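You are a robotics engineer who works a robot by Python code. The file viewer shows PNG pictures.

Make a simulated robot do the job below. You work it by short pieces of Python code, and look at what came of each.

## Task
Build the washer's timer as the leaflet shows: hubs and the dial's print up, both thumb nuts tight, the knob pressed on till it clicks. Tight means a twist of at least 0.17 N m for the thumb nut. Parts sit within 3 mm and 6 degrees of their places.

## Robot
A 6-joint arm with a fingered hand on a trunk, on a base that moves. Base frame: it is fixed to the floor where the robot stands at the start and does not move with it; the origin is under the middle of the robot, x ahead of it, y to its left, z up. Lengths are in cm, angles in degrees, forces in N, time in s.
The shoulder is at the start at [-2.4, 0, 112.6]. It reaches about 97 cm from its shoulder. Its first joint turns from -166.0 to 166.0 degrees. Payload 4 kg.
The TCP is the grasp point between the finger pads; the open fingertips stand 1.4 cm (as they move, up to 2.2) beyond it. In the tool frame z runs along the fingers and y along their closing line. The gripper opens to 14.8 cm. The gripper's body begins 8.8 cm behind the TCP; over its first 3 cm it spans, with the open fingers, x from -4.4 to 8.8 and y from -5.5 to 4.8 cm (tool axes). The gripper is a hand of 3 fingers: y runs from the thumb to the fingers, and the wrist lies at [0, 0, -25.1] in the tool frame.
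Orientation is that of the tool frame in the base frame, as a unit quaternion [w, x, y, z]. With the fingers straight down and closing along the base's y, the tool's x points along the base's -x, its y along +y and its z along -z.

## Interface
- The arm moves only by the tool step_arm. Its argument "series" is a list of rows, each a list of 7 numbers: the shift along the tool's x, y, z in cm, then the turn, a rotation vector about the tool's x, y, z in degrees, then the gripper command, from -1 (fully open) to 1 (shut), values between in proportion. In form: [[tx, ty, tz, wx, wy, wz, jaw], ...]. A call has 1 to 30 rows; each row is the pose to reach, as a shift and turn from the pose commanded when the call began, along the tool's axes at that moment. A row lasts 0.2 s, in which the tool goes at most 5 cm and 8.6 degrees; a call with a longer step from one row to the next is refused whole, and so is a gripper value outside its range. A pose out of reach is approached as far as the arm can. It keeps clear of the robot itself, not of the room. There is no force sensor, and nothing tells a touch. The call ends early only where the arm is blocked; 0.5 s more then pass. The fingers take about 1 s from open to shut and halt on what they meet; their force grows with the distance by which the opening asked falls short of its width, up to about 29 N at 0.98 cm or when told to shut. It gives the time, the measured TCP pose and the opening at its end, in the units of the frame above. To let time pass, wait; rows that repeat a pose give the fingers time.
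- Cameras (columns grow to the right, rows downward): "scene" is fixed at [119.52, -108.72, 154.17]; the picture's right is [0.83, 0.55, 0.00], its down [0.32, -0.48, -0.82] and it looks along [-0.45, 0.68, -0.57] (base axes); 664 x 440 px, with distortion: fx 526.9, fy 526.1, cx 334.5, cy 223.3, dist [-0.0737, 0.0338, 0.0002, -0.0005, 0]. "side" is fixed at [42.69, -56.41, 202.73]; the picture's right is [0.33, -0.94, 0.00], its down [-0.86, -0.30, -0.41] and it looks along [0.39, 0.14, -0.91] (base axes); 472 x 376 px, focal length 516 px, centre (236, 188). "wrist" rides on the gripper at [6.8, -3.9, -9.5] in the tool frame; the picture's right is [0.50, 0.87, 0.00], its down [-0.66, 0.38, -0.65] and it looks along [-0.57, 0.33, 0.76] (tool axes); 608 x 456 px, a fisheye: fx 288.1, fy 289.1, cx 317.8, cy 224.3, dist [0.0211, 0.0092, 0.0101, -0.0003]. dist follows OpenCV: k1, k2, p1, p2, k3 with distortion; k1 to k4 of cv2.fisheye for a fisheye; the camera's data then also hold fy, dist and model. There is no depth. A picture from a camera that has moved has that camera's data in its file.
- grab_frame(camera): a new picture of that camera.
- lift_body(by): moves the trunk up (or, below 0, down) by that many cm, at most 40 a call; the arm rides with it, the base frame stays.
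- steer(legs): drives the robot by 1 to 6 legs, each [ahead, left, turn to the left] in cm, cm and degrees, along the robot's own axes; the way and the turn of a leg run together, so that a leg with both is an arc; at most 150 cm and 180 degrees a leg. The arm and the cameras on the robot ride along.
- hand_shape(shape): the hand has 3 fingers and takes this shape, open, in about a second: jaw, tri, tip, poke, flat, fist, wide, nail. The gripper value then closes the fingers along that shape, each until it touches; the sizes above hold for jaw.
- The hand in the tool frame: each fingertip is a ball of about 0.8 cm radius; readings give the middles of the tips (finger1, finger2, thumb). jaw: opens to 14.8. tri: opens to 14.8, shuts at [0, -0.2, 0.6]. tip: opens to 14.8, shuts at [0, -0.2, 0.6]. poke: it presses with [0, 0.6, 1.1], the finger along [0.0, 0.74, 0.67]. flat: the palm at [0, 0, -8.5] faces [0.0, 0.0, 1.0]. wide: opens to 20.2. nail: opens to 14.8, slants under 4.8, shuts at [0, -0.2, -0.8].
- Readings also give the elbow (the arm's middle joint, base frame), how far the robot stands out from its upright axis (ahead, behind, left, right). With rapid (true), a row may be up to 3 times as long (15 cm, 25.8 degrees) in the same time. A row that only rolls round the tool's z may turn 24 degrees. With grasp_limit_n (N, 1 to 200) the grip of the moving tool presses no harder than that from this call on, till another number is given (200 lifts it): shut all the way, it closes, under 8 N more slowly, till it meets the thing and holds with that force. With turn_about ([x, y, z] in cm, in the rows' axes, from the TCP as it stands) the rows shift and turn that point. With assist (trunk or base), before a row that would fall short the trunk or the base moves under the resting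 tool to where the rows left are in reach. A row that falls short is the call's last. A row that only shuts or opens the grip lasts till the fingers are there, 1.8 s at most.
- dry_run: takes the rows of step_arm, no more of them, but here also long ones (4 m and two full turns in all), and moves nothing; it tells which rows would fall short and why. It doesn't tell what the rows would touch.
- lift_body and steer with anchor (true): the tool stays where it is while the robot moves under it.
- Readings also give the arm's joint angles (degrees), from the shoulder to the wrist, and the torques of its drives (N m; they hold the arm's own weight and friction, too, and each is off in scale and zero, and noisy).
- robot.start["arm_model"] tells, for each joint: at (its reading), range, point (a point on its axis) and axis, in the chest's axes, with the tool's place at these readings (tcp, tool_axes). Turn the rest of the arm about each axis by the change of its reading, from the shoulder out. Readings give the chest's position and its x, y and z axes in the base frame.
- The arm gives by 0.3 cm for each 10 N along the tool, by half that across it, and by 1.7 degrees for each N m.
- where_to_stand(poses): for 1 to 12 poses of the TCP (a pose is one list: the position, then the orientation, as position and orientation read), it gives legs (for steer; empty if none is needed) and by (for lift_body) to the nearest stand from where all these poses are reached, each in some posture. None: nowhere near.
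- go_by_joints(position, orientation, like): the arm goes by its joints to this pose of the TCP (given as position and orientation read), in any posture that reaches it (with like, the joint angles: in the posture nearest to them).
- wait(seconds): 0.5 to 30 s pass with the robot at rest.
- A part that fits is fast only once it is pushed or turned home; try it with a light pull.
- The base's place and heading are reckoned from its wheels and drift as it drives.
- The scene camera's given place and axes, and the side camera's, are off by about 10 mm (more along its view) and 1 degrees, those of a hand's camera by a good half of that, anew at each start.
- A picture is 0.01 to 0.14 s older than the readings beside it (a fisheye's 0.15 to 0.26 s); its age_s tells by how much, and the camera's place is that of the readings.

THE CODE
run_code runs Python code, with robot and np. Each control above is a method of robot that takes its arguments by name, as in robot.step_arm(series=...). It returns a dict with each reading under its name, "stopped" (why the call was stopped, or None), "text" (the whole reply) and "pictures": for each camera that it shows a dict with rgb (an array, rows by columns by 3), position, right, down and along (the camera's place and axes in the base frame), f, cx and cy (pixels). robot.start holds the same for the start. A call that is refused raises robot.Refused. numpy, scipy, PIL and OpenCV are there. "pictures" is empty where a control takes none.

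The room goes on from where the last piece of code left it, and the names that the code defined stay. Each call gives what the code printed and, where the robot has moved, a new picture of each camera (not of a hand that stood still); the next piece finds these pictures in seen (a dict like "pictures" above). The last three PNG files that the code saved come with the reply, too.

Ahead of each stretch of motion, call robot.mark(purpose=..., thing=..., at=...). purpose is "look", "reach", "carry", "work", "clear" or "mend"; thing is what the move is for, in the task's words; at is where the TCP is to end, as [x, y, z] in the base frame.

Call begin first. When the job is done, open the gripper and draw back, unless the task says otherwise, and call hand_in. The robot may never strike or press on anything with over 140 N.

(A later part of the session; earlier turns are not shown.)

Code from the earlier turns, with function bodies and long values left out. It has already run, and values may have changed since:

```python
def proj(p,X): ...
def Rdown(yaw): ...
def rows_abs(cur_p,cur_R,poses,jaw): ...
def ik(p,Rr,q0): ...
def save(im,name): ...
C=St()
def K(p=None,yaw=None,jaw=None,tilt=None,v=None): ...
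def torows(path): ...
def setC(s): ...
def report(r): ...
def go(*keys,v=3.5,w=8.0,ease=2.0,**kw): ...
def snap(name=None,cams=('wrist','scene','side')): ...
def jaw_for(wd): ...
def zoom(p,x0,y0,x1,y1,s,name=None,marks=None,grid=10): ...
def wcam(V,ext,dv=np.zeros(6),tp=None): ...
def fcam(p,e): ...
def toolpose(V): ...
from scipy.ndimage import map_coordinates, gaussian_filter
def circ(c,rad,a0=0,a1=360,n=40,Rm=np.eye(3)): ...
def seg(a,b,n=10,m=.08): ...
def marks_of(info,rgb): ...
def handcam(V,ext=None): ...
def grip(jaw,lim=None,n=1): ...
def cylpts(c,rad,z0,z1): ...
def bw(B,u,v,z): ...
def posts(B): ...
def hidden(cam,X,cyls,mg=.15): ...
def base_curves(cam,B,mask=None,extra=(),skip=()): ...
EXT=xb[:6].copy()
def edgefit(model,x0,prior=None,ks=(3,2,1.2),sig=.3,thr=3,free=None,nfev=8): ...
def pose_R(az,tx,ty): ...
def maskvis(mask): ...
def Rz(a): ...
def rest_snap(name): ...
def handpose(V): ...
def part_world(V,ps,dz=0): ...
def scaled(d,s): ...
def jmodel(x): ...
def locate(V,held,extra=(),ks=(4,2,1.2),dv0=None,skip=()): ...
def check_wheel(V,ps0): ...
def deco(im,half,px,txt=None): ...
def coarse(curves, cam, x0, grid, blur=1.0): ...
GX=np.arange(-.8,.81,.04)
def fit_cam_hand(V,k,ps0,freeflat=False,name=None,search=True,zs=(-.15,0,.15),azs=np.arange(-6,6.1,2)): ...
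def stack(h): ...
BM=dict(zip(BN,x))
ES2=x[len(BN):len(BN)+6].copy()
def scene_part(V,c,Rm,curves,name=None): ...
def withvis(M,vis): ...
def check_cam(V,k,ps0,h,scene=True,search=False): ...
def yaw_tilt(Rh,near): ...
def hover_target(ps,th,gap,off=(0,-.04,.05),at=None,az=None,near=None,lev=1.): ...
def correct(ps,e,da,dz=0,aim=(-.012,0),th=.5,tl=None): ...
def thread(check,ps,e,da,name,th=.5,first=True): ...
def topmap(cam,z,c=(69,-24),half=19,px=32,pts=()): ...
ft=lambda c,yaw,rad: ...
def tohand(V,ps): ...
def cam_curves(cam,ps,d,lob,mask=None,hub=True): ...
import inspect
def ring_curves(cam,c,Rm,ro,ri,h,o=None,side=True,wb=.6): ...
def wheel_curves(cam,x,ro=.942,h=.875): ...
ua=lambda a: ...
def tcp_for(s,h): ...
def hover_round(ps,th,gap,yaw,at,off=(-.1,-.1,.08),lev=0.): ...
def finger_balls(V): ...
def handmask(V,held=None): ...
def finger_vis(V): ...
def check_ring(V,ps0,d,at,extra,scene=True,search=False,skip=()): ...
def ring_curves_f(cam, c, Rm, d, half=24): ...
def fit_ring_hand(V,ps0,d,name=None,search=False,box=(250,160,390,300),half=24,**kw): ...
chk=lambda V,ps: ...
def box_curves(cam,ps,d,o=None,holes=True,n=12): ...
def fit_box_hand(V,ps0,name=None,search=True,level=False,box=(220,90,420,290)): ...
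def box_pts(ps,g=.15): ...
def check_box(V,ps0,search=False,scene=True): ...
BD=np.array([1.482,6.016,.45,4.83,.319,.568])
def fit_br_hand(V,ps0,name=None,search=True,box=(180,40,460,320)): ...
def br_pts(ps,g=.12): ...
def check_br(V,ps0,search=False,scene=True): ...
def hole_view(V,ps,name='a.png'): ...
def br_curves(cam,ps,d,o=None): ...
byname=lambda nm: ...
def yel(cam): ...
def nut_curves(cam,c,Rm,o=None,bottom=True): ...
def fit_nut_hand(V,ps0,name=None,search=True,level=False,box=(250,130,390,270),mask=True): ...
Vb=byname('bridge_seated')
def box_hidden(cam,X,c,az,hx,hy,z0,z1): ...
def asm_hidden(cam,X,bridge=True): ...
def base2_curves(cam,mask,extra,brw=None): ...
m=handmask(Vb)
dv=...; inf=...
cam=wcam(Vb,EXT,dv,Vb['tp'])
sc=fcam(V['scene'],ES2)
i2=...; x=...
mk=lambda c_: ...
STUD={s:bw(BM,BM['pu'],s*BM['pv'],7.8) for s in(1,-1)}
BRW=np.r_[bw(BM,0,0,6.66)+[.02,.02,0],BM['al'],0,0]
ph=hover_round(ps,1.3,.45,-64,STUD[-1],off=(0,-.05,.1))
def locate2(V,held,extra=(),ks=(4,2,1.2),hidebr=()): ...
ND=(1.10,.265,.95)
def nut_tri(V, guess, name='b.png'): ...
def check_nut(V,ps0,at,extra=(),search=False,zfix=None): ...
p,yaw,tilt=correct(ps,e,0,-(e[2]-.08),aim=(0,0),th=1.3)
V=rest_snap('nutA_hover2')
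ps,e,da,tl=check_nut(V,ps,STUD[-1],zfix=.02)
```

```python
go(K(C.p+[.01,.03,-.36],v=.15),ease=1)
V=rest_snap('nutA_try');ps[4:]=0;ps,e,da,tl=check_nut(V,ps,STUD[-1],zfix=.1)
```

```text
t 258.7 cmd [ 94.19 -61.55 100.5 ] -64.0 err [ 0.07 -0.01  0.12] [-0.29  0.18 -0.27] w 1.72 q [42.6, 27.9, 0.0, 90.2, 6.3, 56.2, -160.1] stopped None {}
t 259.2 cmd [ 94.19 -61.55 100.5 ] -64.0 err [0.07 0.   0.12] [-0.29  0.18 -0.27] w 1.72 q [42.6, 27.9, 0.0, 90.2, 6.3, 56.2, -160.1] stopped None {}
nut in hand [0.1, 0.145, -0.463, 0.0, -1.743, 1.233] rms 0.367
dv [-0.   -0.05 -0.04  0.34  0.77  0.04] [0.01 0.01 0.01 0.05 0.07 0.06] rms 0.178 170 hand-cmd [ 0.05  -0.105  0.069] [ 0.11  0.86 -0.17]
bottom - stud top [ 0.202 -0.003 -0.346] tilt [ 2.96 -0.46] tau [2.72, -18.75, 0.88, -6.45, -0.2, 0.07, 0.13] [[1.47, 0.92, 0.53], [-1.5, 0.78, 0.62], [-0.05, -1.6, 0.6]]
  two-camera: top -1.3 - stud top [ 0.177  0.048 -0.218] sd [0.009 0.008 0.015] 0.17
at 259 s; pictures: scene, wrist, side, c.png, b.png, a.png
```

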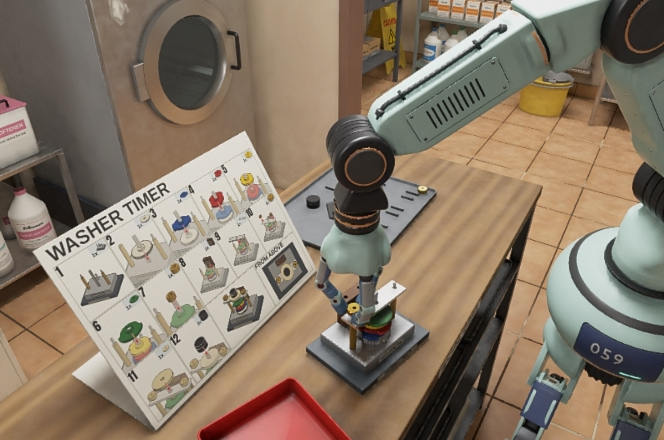

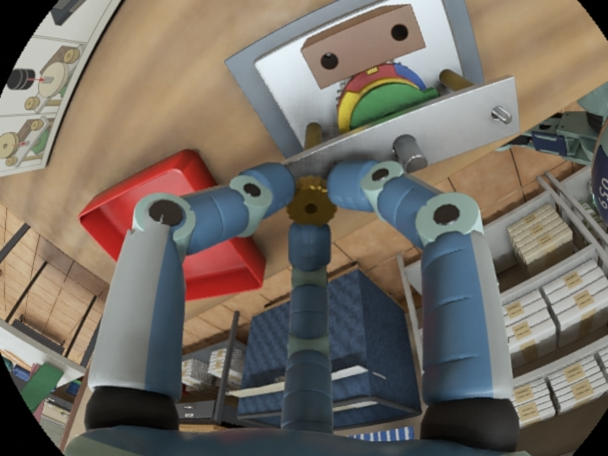

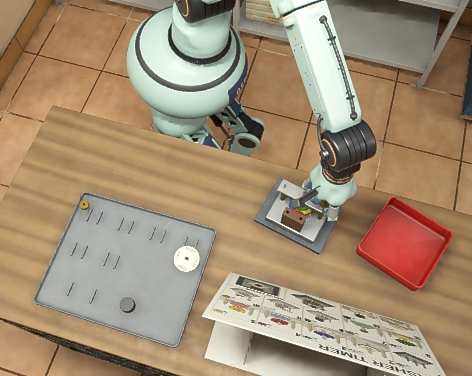

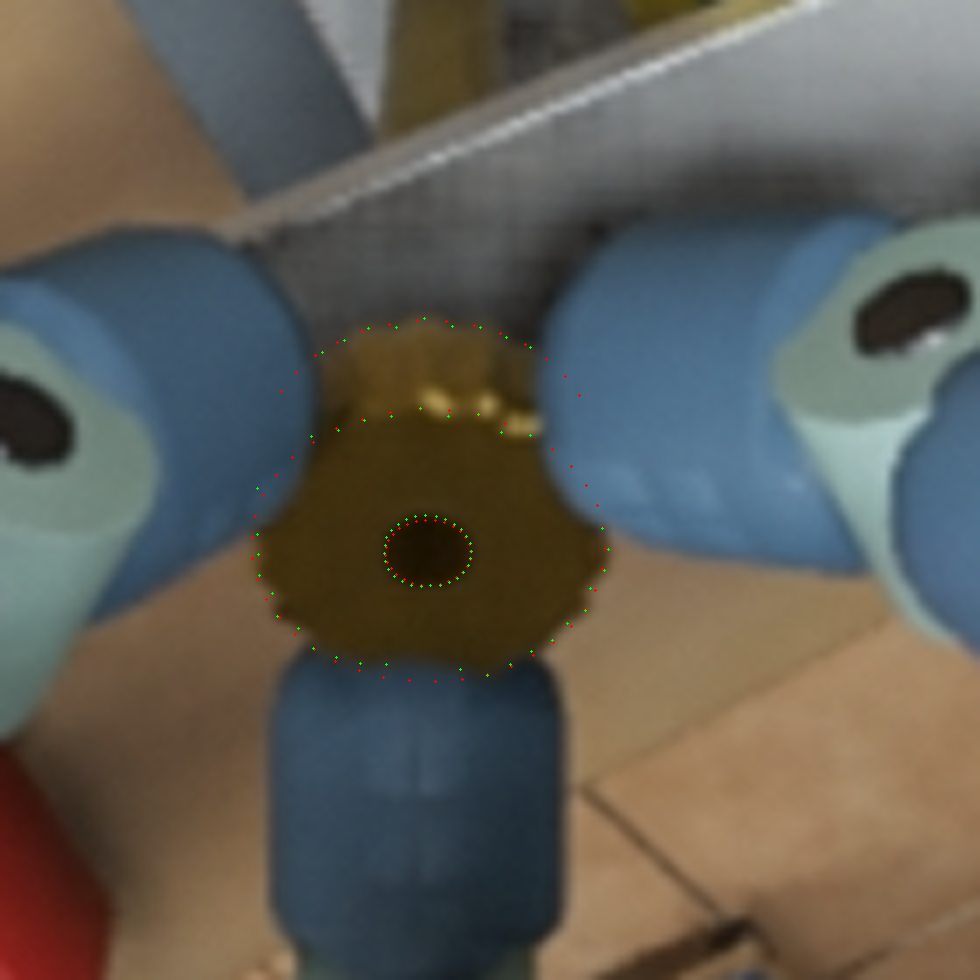

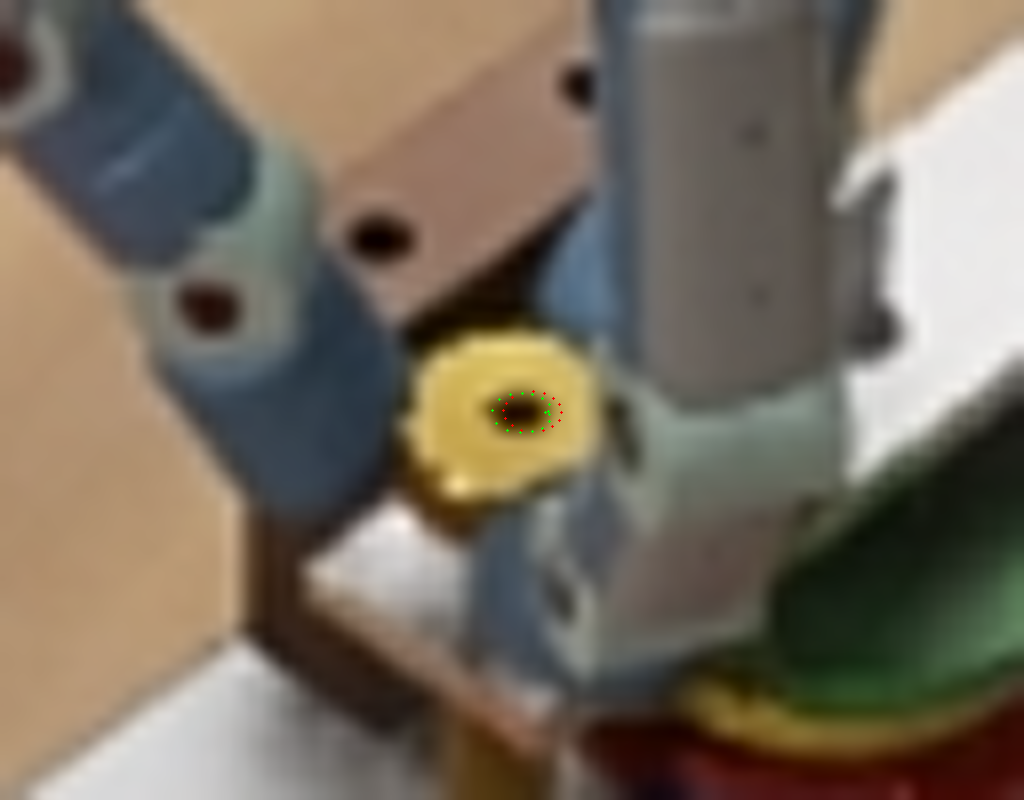

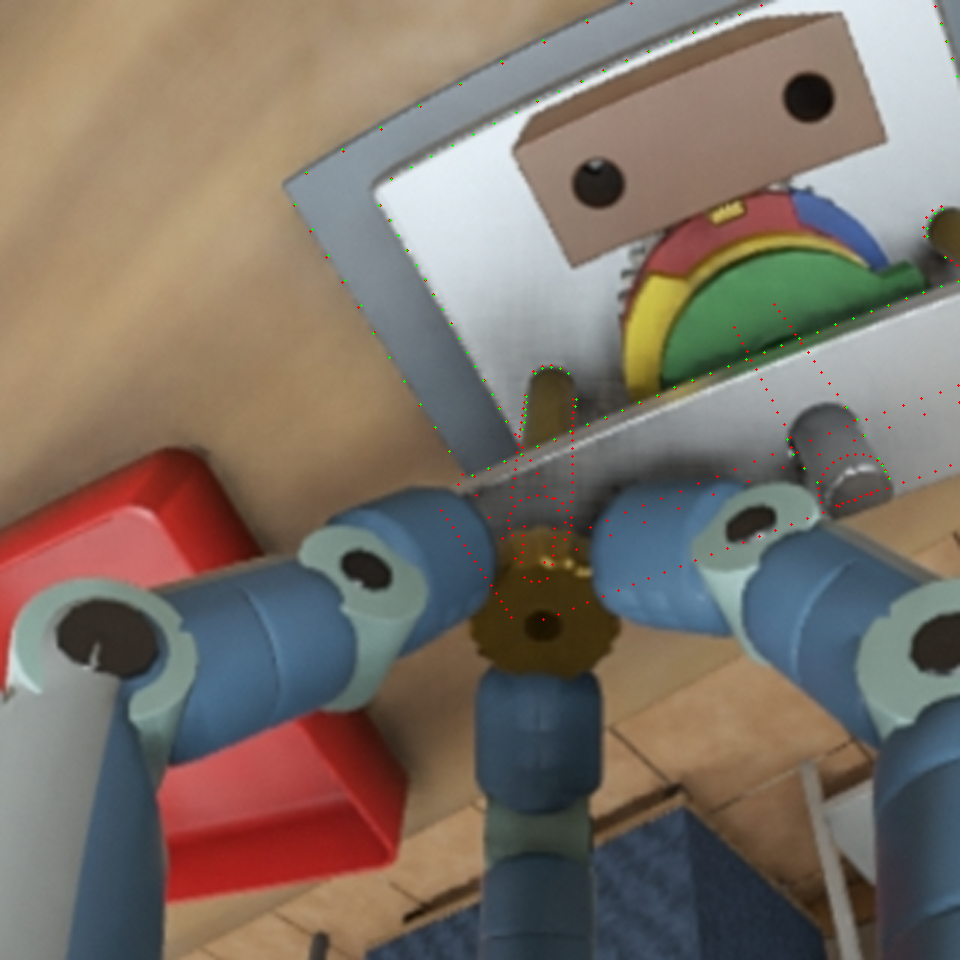

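```python
DV0=np.array([-.17,-.04,.02,.18,-.27,.17])
def locate2(V,held,extra=(),ks=(3,2,1.2),dv0=None):
    m=V['mask']=handmask(V,held)
    def mdl(d):
        cam=wcam(V,EXT,d,V['tp'])
        vis=lambda c_,X,uv:maskvis(m)(c_,X,uv)&~hidden(c_,X,list(extra)+[posts(BM)[i] for i in(1,4,6)])
        return base2_curves(cam,m,stack(6.05)+list(extra))+[(c_,X,T,dict(o,w=.35)) for c_,X,T,o in br_curves(cam,BRW,BD,dict(vis=vis))[:4]]
    best=None
    for d0 in ([DV0,np.zeros(6)] if dv0 is None else [dv0]):
        dv,inf=edgefit(mdl,d0,lambda d:d/np.array([.1,.1,.1,.2,.2,.3]),ks=ks)
        sc_=inf['n']/(inf['rms']+.1)/(1+.05*np.sum((dv/np.array([.2,.2,.2,.4,.4,.4]))**2))
        if best is None or sc_>best[0]: best=(sc_,dv,inf)
    _,dv,inf=best
    V['dv']=dv;V['binfo']=inf;print('dv',dv.round(2),'rms',round(inf['rms'],3),inf['n'],'hand-cmd',(handpose(V)[0]-V['p']).round(3),(handpose(V)[1]*(V['R']*Rdown(0).inv()).inv()).as_rotvec(degrees=True).round(2));return inf
ps=np.array([.06,.13,-.4,0,0,0]);ps,e,da,tl=check_nut(V,ps,STUD[-1],zfix=.03)
for i in range(3):
    go(K(C.p+[-.03 if i==0 else 0,0,-.18],v=.18),ease=1);t=C.last['joint torques'];print(t,C.last['fingertips'])
    if t[1]>-17.9: break
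V=rest_snap('nutA_try2');ps[4:]=0;ps,e,da,tl=check_nut(V,ps,STUD[-1],zfix=.1)
```

```text
nut in hand [0.066, 0.124, -0.413, 0.0, -1.331, 1.517] rms 0.418
dv [-0.19 -0.04 -0.09  0.18 -0.36  0.16] rms 0.142 194 hand-cmd [-0.135 -0.1    0.018] [-0.05 -0.27 -0.04]
bottom - stud top [ 0.023  0.028 -0.345] tilt [ 1.59 -0.73] tau [2.72, -18.75, 0.88, -6.45, -0.2, 0.07, 0.13] [[1.47, 0.92, 0.53], [-1.5, 0.78, 0.62], [-0.05, -1.6, 0.6]]
  two-camera: top -1.3 - stud top [ 0.025  0.035 -0.306] sd [0.008 0.007 0.012] 0.12
t 260.0 cmd [ 94.16 -61.55 100.32] -64.0 err [ 0.09 -0.05 -0.08] [-0.29  0.18 -0.27] w 1.72 q [42.6, 28.1, 0.0, 90.3, 6.3, 55.9, -160.1] stopped None {}
[2.65, -18.57, 0.59, -6.58, -0.18, 0.06, 0.13] [[1.47, 0.92, 0.53], [-1.5, 0.78, 0.62], [-0.05, -1.6, 0.6]]
t 260.8 cmd [ 94.16 -61.55 100.14] -64.0 err [0.01 0.   0.06] [-0.26  0.02 -0.27] w 1.69 q [42.5, 28.3, 0.0, 90.4, 6.3, 55.7, -160.1] stopped None {}
[2.49, -19.54, 0.69, -6.6, -0.1, 0.09, 0.11] [[1.47, 0.92, 0.53], [-1.5, 0.78, 0.62], [-0.05, -1.6, 0.6]]
t 261.4 cmd [ 94.16 -61.55  99.96] -64.0 err [0.01 0.01 0.2 ] [-0.29  0.18 -0.27] w 1.71 q [42.5, 28.3, 0.0, 90.4, 6.3, 55.6, -160.1] stopped None {}
[2.49, -18.21, 0.89, -6.2, -0.15, 0.09, 0.16] [[1.47, 0.92, 0.53], [-1.5, 0.78, 0.62], [-0.05, -1.6, 0.6]]
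t 261.9 cmd [ 94.16 -61.55  99.96] -64.0 err [0.13 0.01 0.13] [-0.29  0.18 -0.27] w 1.76 q [42.5, 28.3, 0.0, 90.4, 6.3, 55.6, -160.1] stopped None {}
nut in hand [0.125, 0.154, -0.493, 0.0, 0.204, 1.702] rms 0.358
dv [-0.28 -0.04 -0.05  0.12 -0.26  0.17] rms 0.132 186 hand-cmd [-0.13  -0.141  0.058] [-0.1  -0.2  -0.07]
bottom - stud top [ 0.079 -0.035 -0.925] tilt [ 0.36 -1.52] tau [2.73, -18.24, 0.59, -6.17, -0.24, 0.1, 0.09] [[1.47, 0.92, 0.53], [-1.39, 0.75, 0.61], [-0.05, -1.6, 0.6]]
  two-camera: top -1.3 - stud top [-0.02   0.009 -0.761] sd [0.009 0.007 0.013] 0.12
at 262 s; pictures: scene, wrist, side, c.png, b.png, a.png
```

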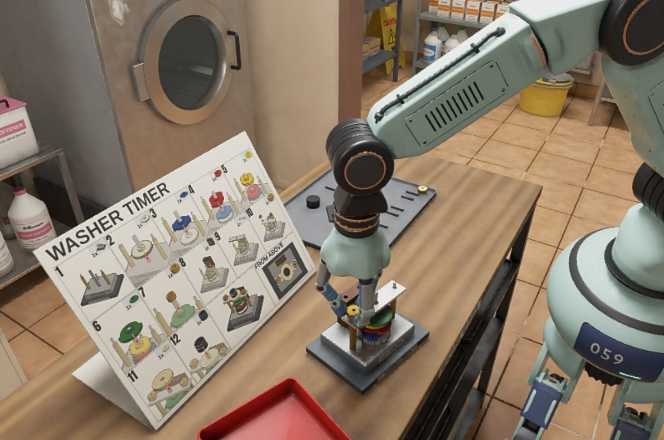

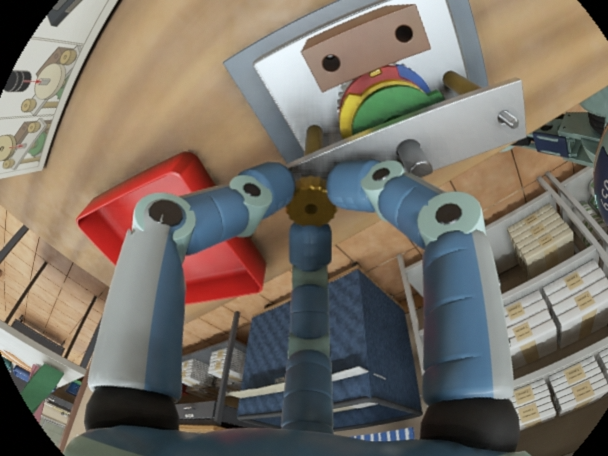

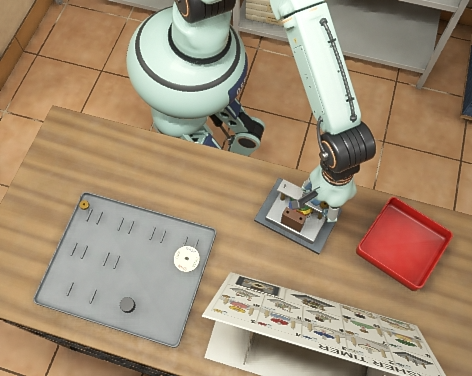

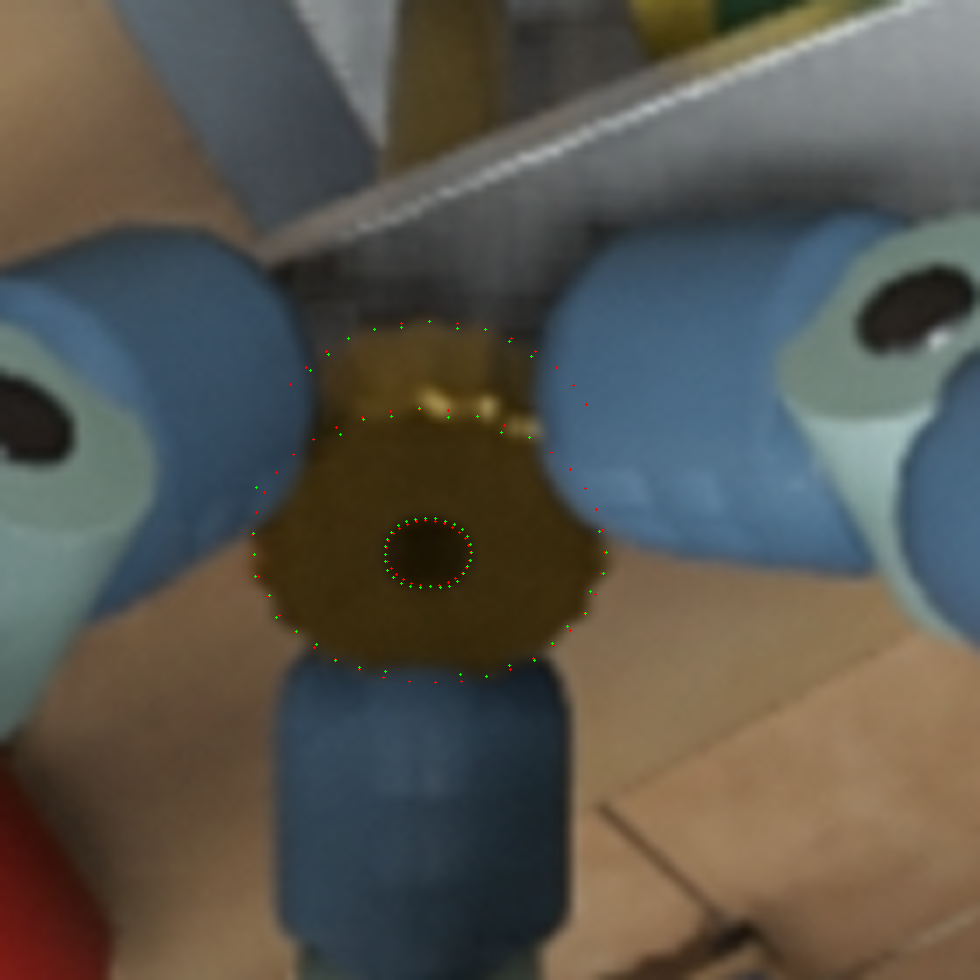

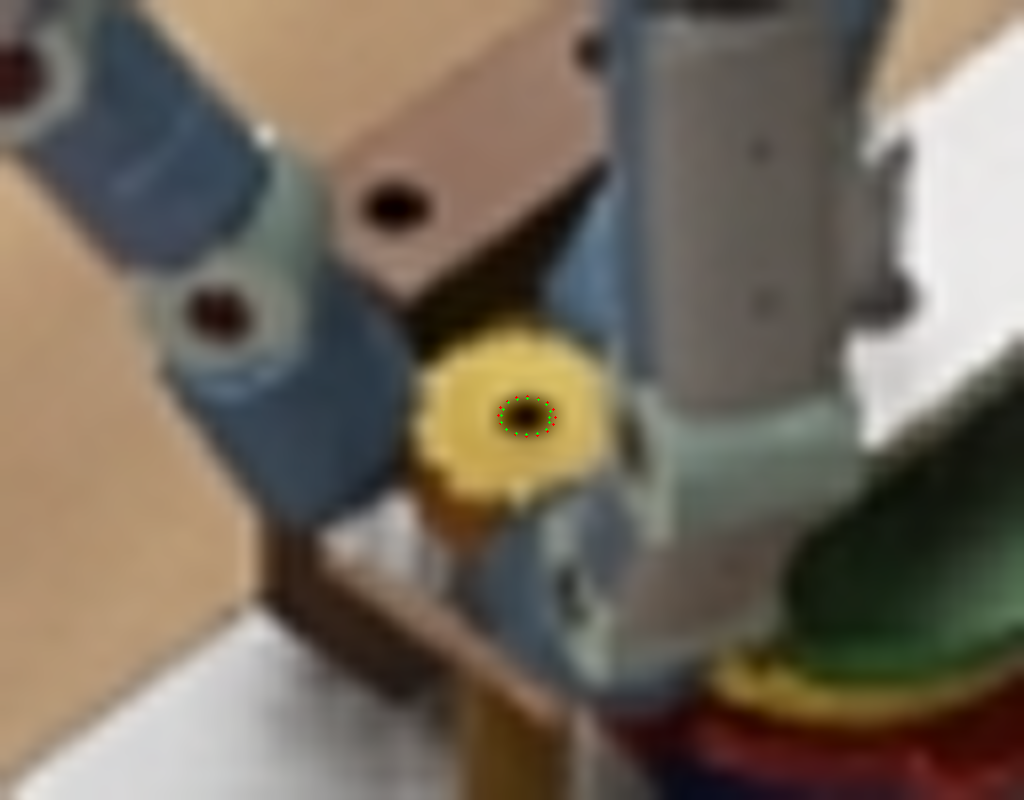

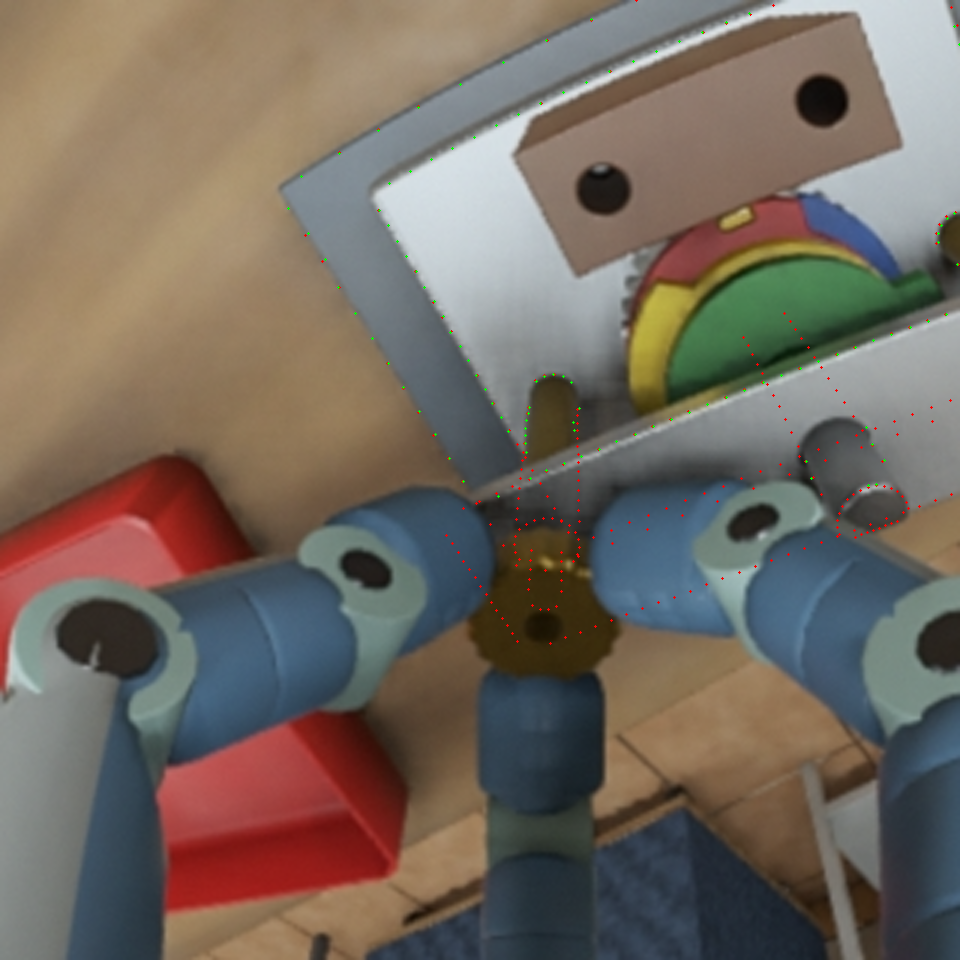

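```python
def twist(yaw1,dz=0,c=(0,0),step=21.,jaw=None,ease=1.5,**kw):
    L=abs(yaw1-C.yaw)/step;e=min(ease,L);n=max(1,int(np.ceil(L+e)))
    t=np.linspace(0,n,n*50+1);vel=np.minimum(1,np.minimum(t,n-t)/max(e,1e-6));u=np.cumsum(vel);u=(u/u[-1])[50::50]
    c=np.r_[c,0];p0=C.p.copy();y0=C.yaw;j0=C.jaw;path=[]
    for s in u:
        y=y0+s*(yaw1-y0);path.append(np.r_[p0+Rz(y0).apply(c)-Rz(y).apply(c)+[0,0,dz*s],y,C.tilt,j0 if jaw is None else jaw])
    rows=[[*C.R.inv().apply(s[:3]-p0),0,0,-(s[3]-y0),s[6]] for s in path]
    r=robot.step_arm(series=[[float(a) for a in row] for row in rows],**kw);setC(path[-1]);C.last=r;report(r)
    if r['stopped'] or any('short' in k for k in r): print(r['text'])
    print('tau',r['joint torques'],'tips',r['fingertips']);return r
def tipang(r):
    f=np.array(r['fingertips']);return ((np.degrees(np.arctan2(f[:,1],f[:,0]))-[30,150,-90]+180)%360-180).round(1)
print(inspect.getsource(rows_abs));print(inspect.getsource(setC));print(C.tilt)
rows=torows([np.r_[C.p,C.yaw-20,C.tilt,C.jaw]]);print(rows)
```

```text
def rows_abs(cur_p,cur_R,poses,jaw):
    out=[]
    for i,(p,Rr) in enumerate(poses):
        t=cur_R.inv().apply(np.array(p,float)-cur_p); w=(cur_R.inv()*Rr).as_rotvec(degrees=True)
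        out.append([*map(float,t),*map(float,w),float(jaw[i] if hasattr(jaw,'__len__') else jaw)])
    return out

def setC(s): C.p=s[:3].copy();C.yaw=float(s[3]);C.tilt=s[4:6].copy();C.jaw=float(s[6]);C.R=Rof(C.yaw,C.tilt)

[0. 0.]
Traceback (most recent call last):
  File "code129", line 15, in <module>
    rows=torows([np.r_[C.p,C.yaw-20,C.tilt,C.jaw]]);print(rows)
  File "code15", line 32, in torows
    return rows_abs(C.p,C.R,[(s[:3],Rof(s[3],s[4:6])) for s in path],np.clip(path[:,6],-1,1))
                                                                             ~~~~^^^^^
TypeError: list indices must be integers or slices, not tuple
at 262 s; pictures: none, as the robot has not moved
```

```python
robot.mark(purpose='work',thing='thumb nut',at=[94.16,-61.6,99.8])
r=twist(-390,dz=-.15,c=(.02,.1),step=20)
V=rest_snap('nutA_s1');print(tipang(V['r']))
ps=np.array([.06,.13,-.4,0,0,0]);ps,e,da,tl=check_nut(V,ps,STUD[-1],zfix=.1,search=True)
```

```text
t 265.9 cmd [ 94.19 -61.61  99.81] -390.0 err [ 0.07 -0.02  0.18] [-0.12 -0.44 -0.13] w 1.78 q [42.6, 28.6, 0.0, 90.1, 6.5, 55.9, 165.7] stopped None {}
tau [2.22, -17.46, 0.71, -5.53, -0.25, -0.1, 0.19] tips [[1.47, 0.84, 0.5], [-1.45, 0.79, 0.43], [-0.05, -1.6, 0.6]]
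t 266.4 cmd [ 94.19 -61.61  99.81] -390.0 err [ 0.07 -0.03  0.17] [-0.09 -0.33 -0.02] w 1.82 q [42.6, 28.6, 0.0, 90.1, 6.5, 55.9, 165.7] stopped None {}
[-0.3  1.4 -1.8]
nut in hand [0.203, 0.17, -0.504, 0.0, -0.18, 1.812] rms 0.285
dv [-0.22 -0.02 -0.1   0.03 -0.09 -0.24] rms 0.178 126 hand-cmd [-0.105 -0.077  0.035] [-0.08 -0.35 -0.31]
bottom - stud top [ 0.182  0.048 -1.108] tilt [ 1.3  -0.68] tau [2.59, -16.63, 0.82, -5.91, -0.28, 0.05, 0.17] [[1.47, 0.84, 0.5], [-1.45, 0.79, 0.43], [-0.05, -1.6, 0.6]]
  two-camera: top -1.3 - stud top [ 0.385  0.024 -1.314] sd [0.016 0.005 0.02 ] 0.26
at 266 s; pictures: scene, wrist, side, c.png, b.png, a.png
```

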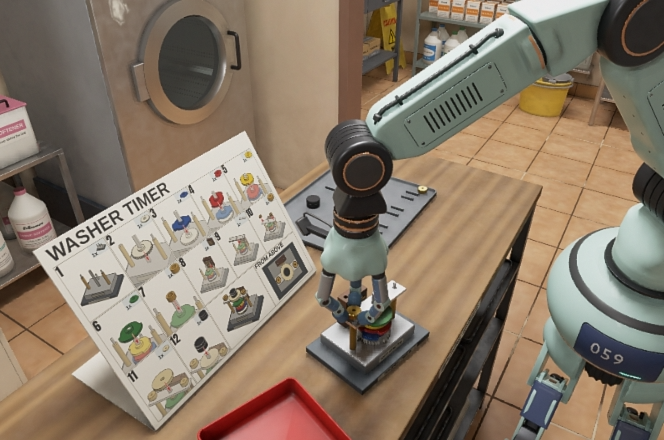

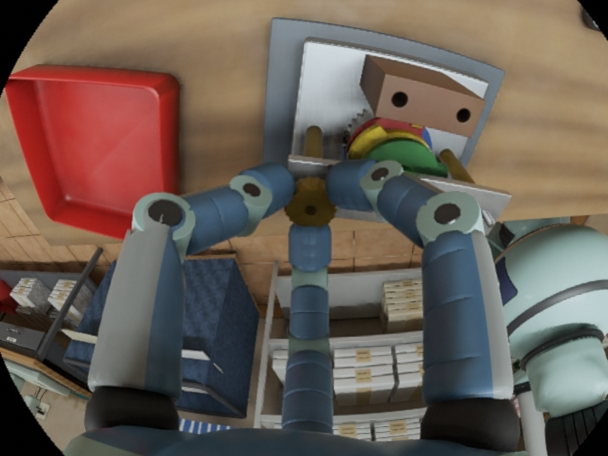

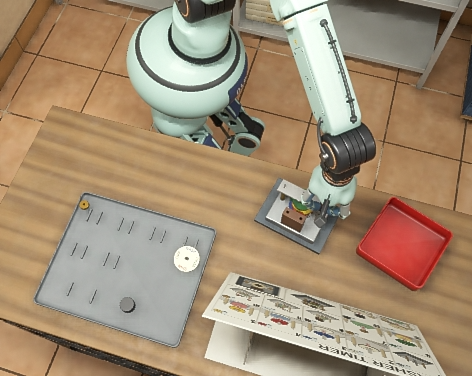

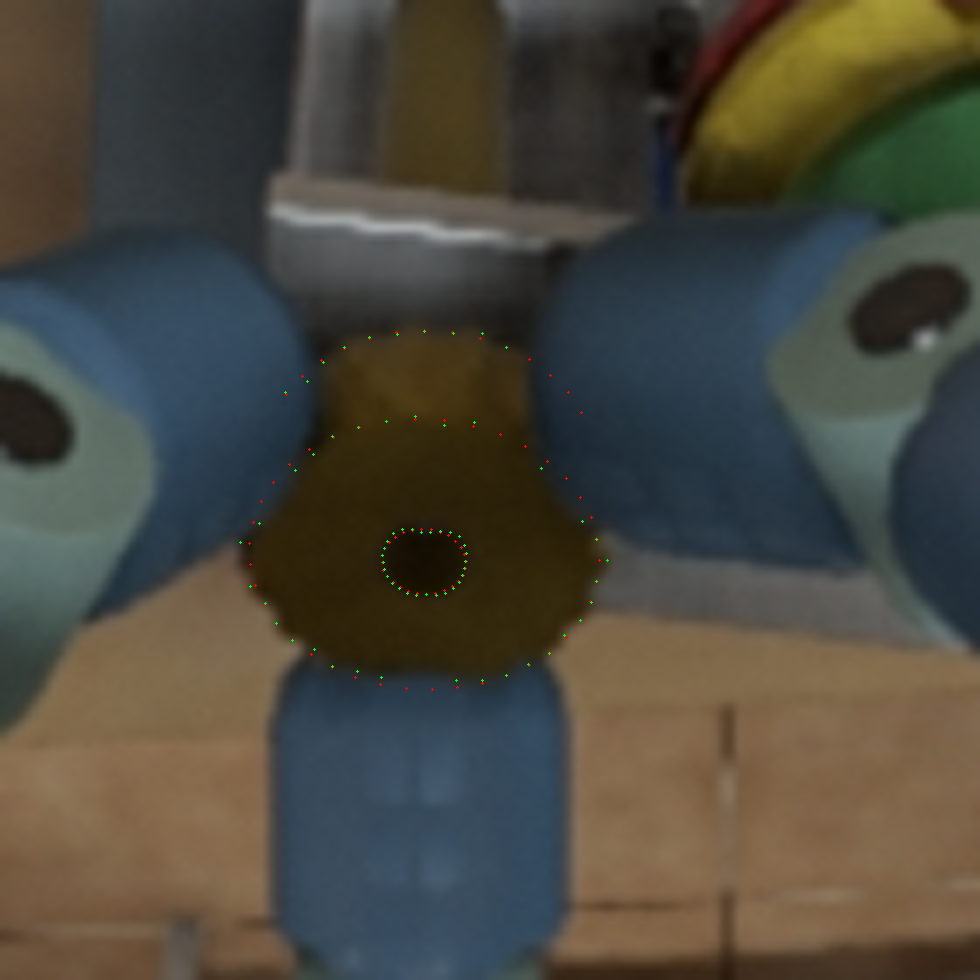

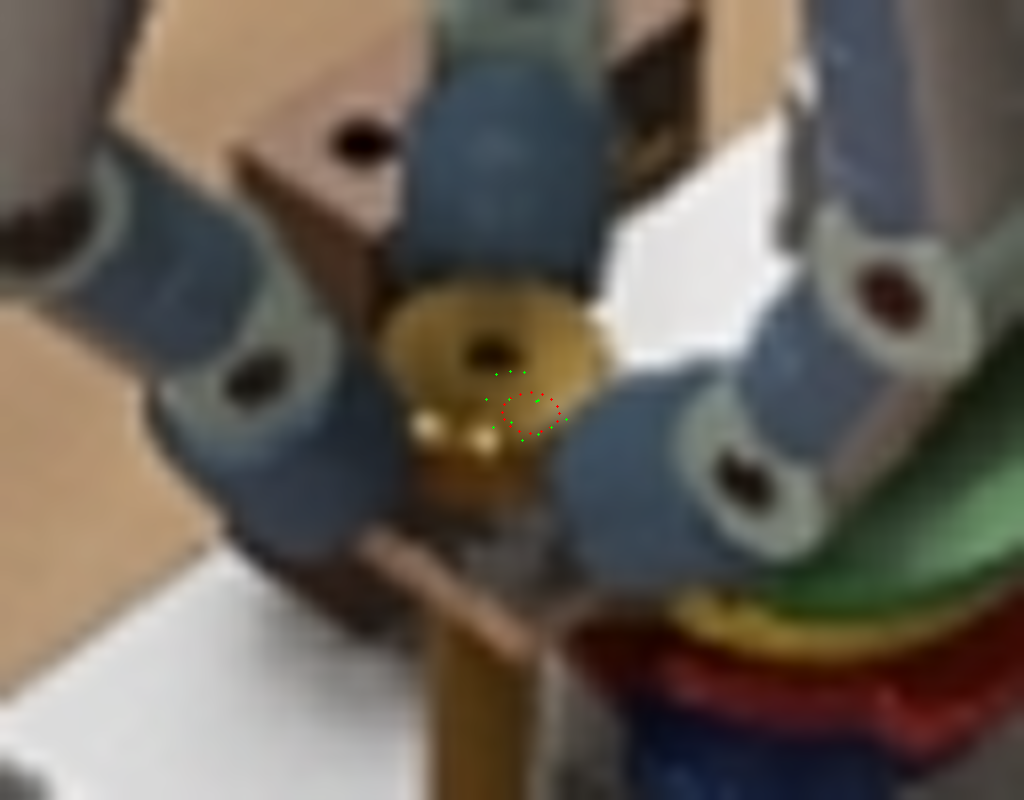

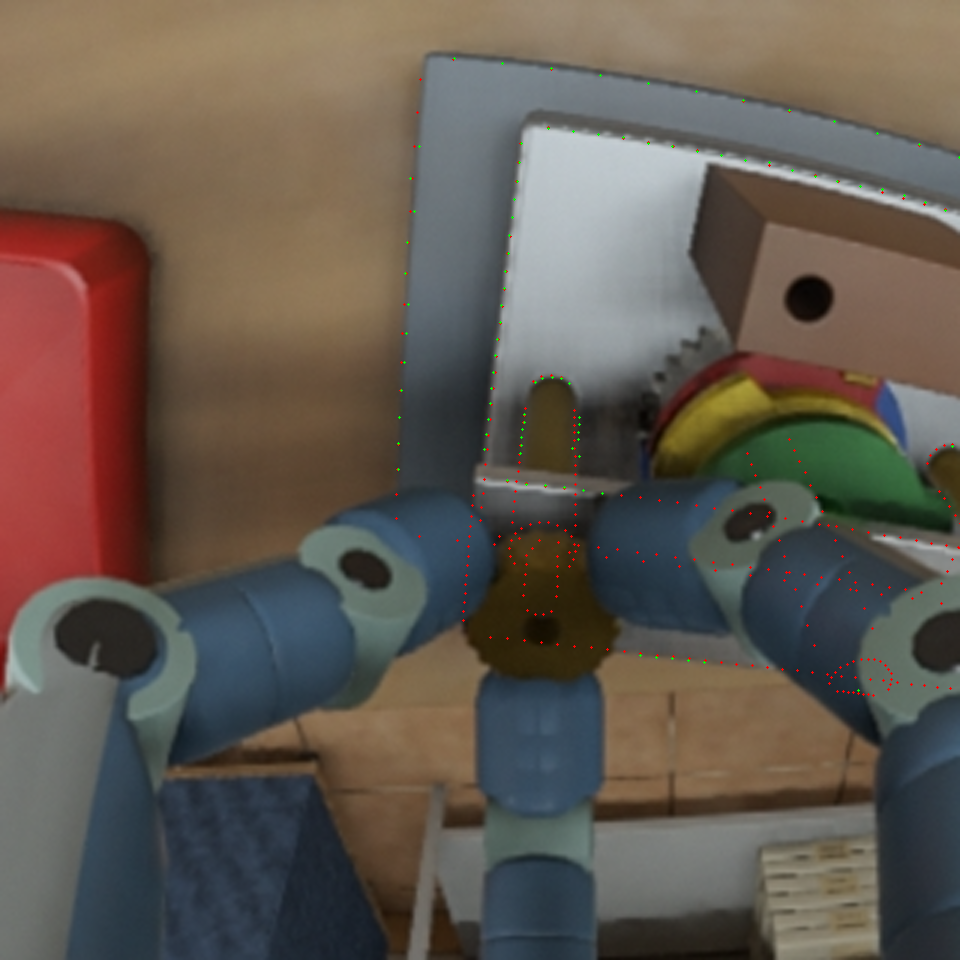

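```python
def nut_h(V,s,ims=None):
    ax=STUD[s];out=[]
    for cam in (fcam(V['scene'],ES2),wcam(V,EXT,V['dv'],V['tp']) if 'dv' in V else None):
        if cam is None: out.append(np.nan);continue
        g=np.log(gaussian_filter(cam['rgb'].astype(float).sum(-1),.4)+20);best=None
        for z in np.arange(99.1,100.3,.01):
            for lat in np.arange(-.12,.121,.02):
                c=np.array([ax[0],ax[1],z])+lat*np.array([cam['right'][0],cam['right'][1],0])
                def mean(r_): uv=proj(cam,circ(c,r_,n=16)[0]);return map_coordinates(g,[uv[:,1],uv[:,0]],order=1).mean()
                sc_=mean(.42)-.5*(mean(.1)+mean(.18))
                if best is None or sc_>best[0]: best=(sc_,z,lat,c)
        out.append((round(best[1],2),round(best[2],2),round(best[0],2)))
        if ims is not None:
            u,v=proj(cam,best[3]).astype(int);w=14 if cam.get('model')!='fisheye' else 35;ims.append(zoom(cam,u-w,v-w,u+w,v+w,140//w,None,[(proj(cam,circ(best[3],.27,n=14)[0]),(255,0,0))]))
    return out
ims=[]
for nm in ['nutA_try','nutA_try2','nutA_s1']: print(nm,nut_h(byname(nm),-1,ims))
save(np.vstack([np.hstack(ims[0::2]),np.hstack(ims[1::2])]),'a.png')
```

```text
nutA_try [(np.float64(100.15), np.float64(0.06), np.float64(1.06)), (np.float64(100.13), np.float64(0.04), np.float64(0.67))]
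nutA_try2 [(np.float64(99.7), np.float64(0.0), np.float64(0.96)), (np.float64(99.65), np.float64(0.0), np.float64(0.58))]
nutA_s1 [(np.float64(99.68), np.float64(0.0), np.float64(0.74)), (np.float64(99.64), np.float64(0.04), np.float64(0.58))]
at 266 s; pictures: a.png
```

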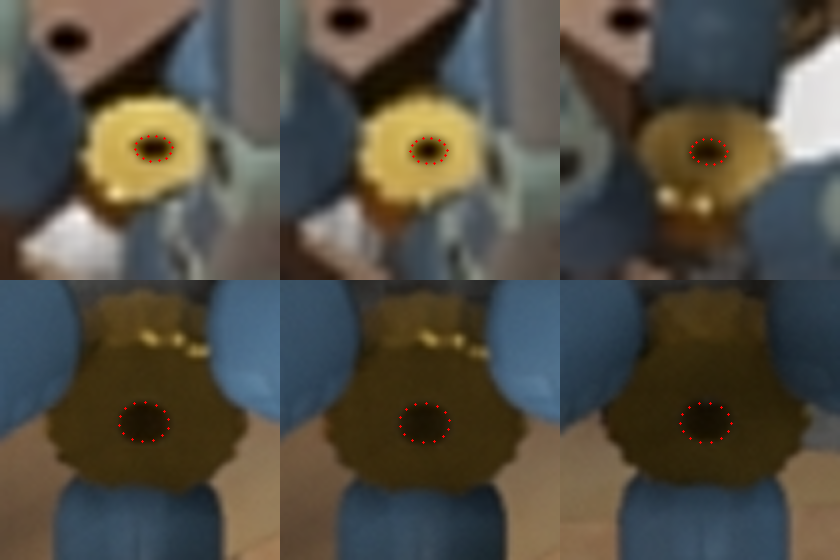

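```python
robot.mark(purpose='work',thing='thumb nut',at=[94.19,-61.61,99.75])
grip(jaw_for(2.9))
twist(-58,dz=.08,c=(.02,.1),step=23.5,ease=1)
V=snap('nutA_open1');V['tp']=toolpose(V);print(nut_h(V,-1))
grip(1,lim=10)
twist(-392,dz=-.15,c=(.02,.1),step=23,ease=1)
V=rest_snap('nutA_s2');print(tipang(V['r']),V['r']['joint torques'])
locate2(V,[cylpts([.05,.13],1.25,-1.5,-.3)]);ims=[];print(nut_h(V,-1,ims));save(np.hstack(ims),'a.png')
```

```text
t 267.5 cmd [ 94.19 -61.61  99.81] -390.0 err [-0.1   0.07  0.06] [-0.09 -0.33 -0.13] w 2.85 q [42.5, 28.8, 0.0, 90.1, 6.5, 55.8, 165.7] stopped None {}
[[1.87, 1.16, 0.49], [-1.88, 1.14, 0.61], [0.03, -2.2, 0.58]]
t 271.1 cmd [ 94.16 -61.56  99.89] -58.0 err [0.11 0.06 0.11] [-0.04  0.16 -0.15] w 2.92 q [42.4, 28.6, 0.0, 90.2, 6.0, 55.8, -166.0] stopped None {}
tau [3.01, -19.19, 0.9, -6.44, -0.13, -0.08, 0.18] tips [[2.07, 1.06, 0.55], [-1.88, 1.14, 0.61], [0.03, -2.2, 0.58]]
[(np.float64(99.65), np.float64(0.0), np.float64(0.9)), nan]
t 272.1 cmd [ 94.16 -61.56  99.89] -58.0 err [0.13 0.06 0.07] [ 0.06  0.1  -0.31] w 1.95 q [42.4, 28.6, 0.0, 90.2, 6.1, 55.7, -165.7] stopped None {}
[[1.54, 0.79, 0.57], [-1.45, 0.82, 0.68], [0.01, -1.57, 0.48]]
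t 275.8 cmd [ 94.19 -61.6   99.74] -392.0 err [ 0.14 -0.05  0.1 ] [-0.17 -0.19 -0.41] w 1.9 q [42.7, 28.7, 0.0, 90.4, 6.6, 55.6, 167.7] stopped None {}
tau [3.59, -18.71, 0.84, -6.62, -0.77, -0.01, 0.14] tips [[1.57, 0.95, 0.52], [-1.45, 0.82, 0.68], [-0.05, -1.53, 0.64]]
t 276.3 cmd [ 94.19 -61.6   99.74] -392.0 err [ 0.14 -0.05  0.09] [-0.2  -0.3  -0.16] w 1.93 q [42.6, 28.7, 0.0, 90.3, 6.6, 55.6, 167.5] stopped None {}
[1.4 0.5 2.2] [4.08, -18.21, 0.85, -6.51, -0.74, -0.05, 0.13]
dv [-0.21 -0.02 -0.09 -0.05 -0.05 -0.06] rms 0.234 128 hand-cmd [-0.135 -0.039 -0.051] [-0.21 -0.37 -0.18]
[(np.float64(99.57), np.float64(0.0), np.float64(0.81)), (np.float64(99.51), np.float64(0.08), np.float64(0.73))]
at 276 s; pictures: scene, wrist, side, a.png
```

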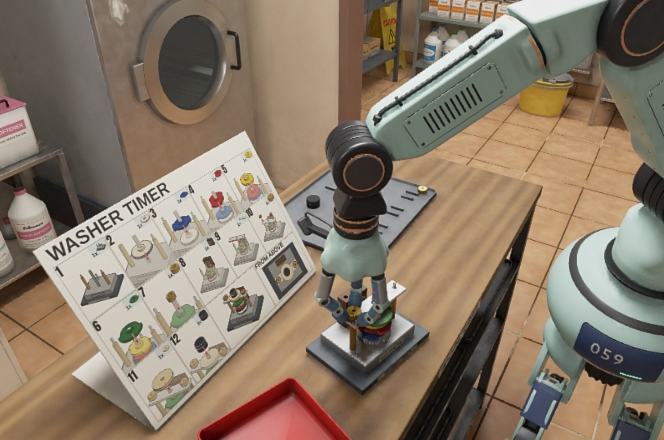

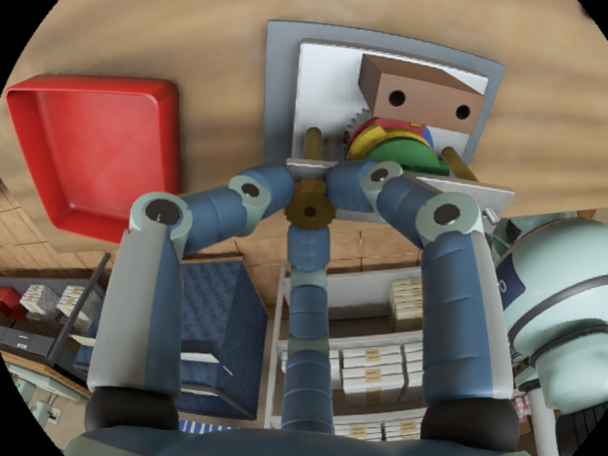

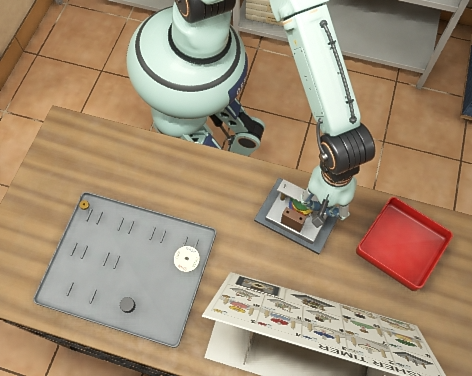

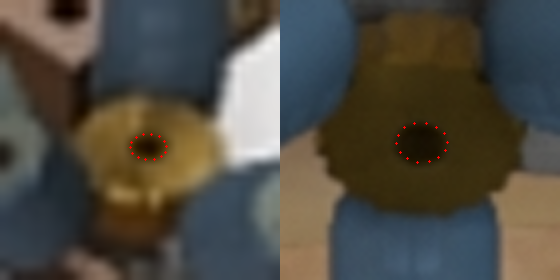

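```python
def stroke(s,name,zc=None,lim=10,dz=-.05,y0=-58,y1=-392,c=(.02,.1)):
    grip(jaw_for(2.9))
    twist(y0,dz=0 if zc is None else zc-C.p[2],c=c,step=23.5,ease=1)
    grip(1,lim=lim)
    twist(y1,dz=dz,c=c,step=23,ease=1)
    V=rest_snap(name);print('tip angles',tipang(V['r']),V['r']['joint torques'])
    locate2(V,[cylpts([.05,.13],1.25,-1.5,-.3)]);ims=[];print([tuple(map(float,o)) for o in nut_h(V,s,ims)]);save(np.hstack(ims),'a.png');return V
V=stroke(-1,'nutA_s3',zc=99.78)
```

```text
t 277.6 cmd [ 94.19 -61.6   99.74] -392.0 err [0.11 0.   0.1 ] [-0.06 -0.22 -0.16] w 2.72 q [42.7, 28.6, 0.0, 90.4, 6.5, 55.6, 167.5] stopped None {}
[[1.99, 1.1, 0.53], [-1.94, 1.09, 0.54], [-0.07, -2.14, 0.56]]
t 281.3 cmd [ 94.16 -61.56  99.78] -58.0 err [ 0.01 -0.07  0.08] [-0.06 -0.1   0.1 ] w 2.94 q [42.5, 28.7, 0.0, 90.1, 6.2, 55.7, -166.3] stopped None {}
tau [2.5, -18.62, 0.86, -6.61, -0.22, 0.08, 0.21] tips [[1.99, 1.1, 0.53], [-1.94, 1.09, 0.54], [0.04, -2.28, 0.64]]
t 282.6 cmd [ 94.16 -61.56  99.78] -58.0 err [ 0.05 -0.04  0.05] [ 0.06  0.1  -0.15] w 1.78 q [42.5, 28.6, 0.0, 90.2, 6.2, 55.7, -166.0] stopped None {}
[[1.5, 0.91, 0.63], [-1.52, 0.8, 0.57], [-0.05, -1.56, 0.5]]
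t 286.3 cmd [ 94.19 -61.6   99.73] -392.0 err [ 0.06 -0.04  0.18] [ 0.11 -0.03 -0.41] w 1.73 q [42.4, 28.7, 0.0, 90.1, 6.3, 55.9, 168.2] stopped None {}
tau [1.36, -20.28, 0.7, -8.01, 0.23, -0.1, 0.2] tips [[1.5, 0.91, 0.63], [-1.41, 0.84, 0.65], [-0.05, -1.56, 0.5]]
t 286.8 cmd [ 94.19 -61.6   99.73] -392.0 err [ 0.06 -0.04  0.16] [ 0.05 -0.25 -0.16] w 1.75 q [42.4, 28.7, 0.0, 90.1, 6.2, 55.9, 168.1] stopped None {}
tip angles [ 1.2  2.7 -1.8] [1.55, -20.58, 0.66, -7.82, 0.34, -0.29, 0.17]
dv [-0.15 -0.03 -0.11 -0.04 -0.16 -0.11] rms 0.151 134 hand-cmd [-0.074 -0.141  0.008] [ 0.05 -0.36 -0.24]
[(99.52, 0.0, 0.84), (99.46, 0.06, 0.75)]
at 287 s; pictures: scene, wrist, side, a.png
```

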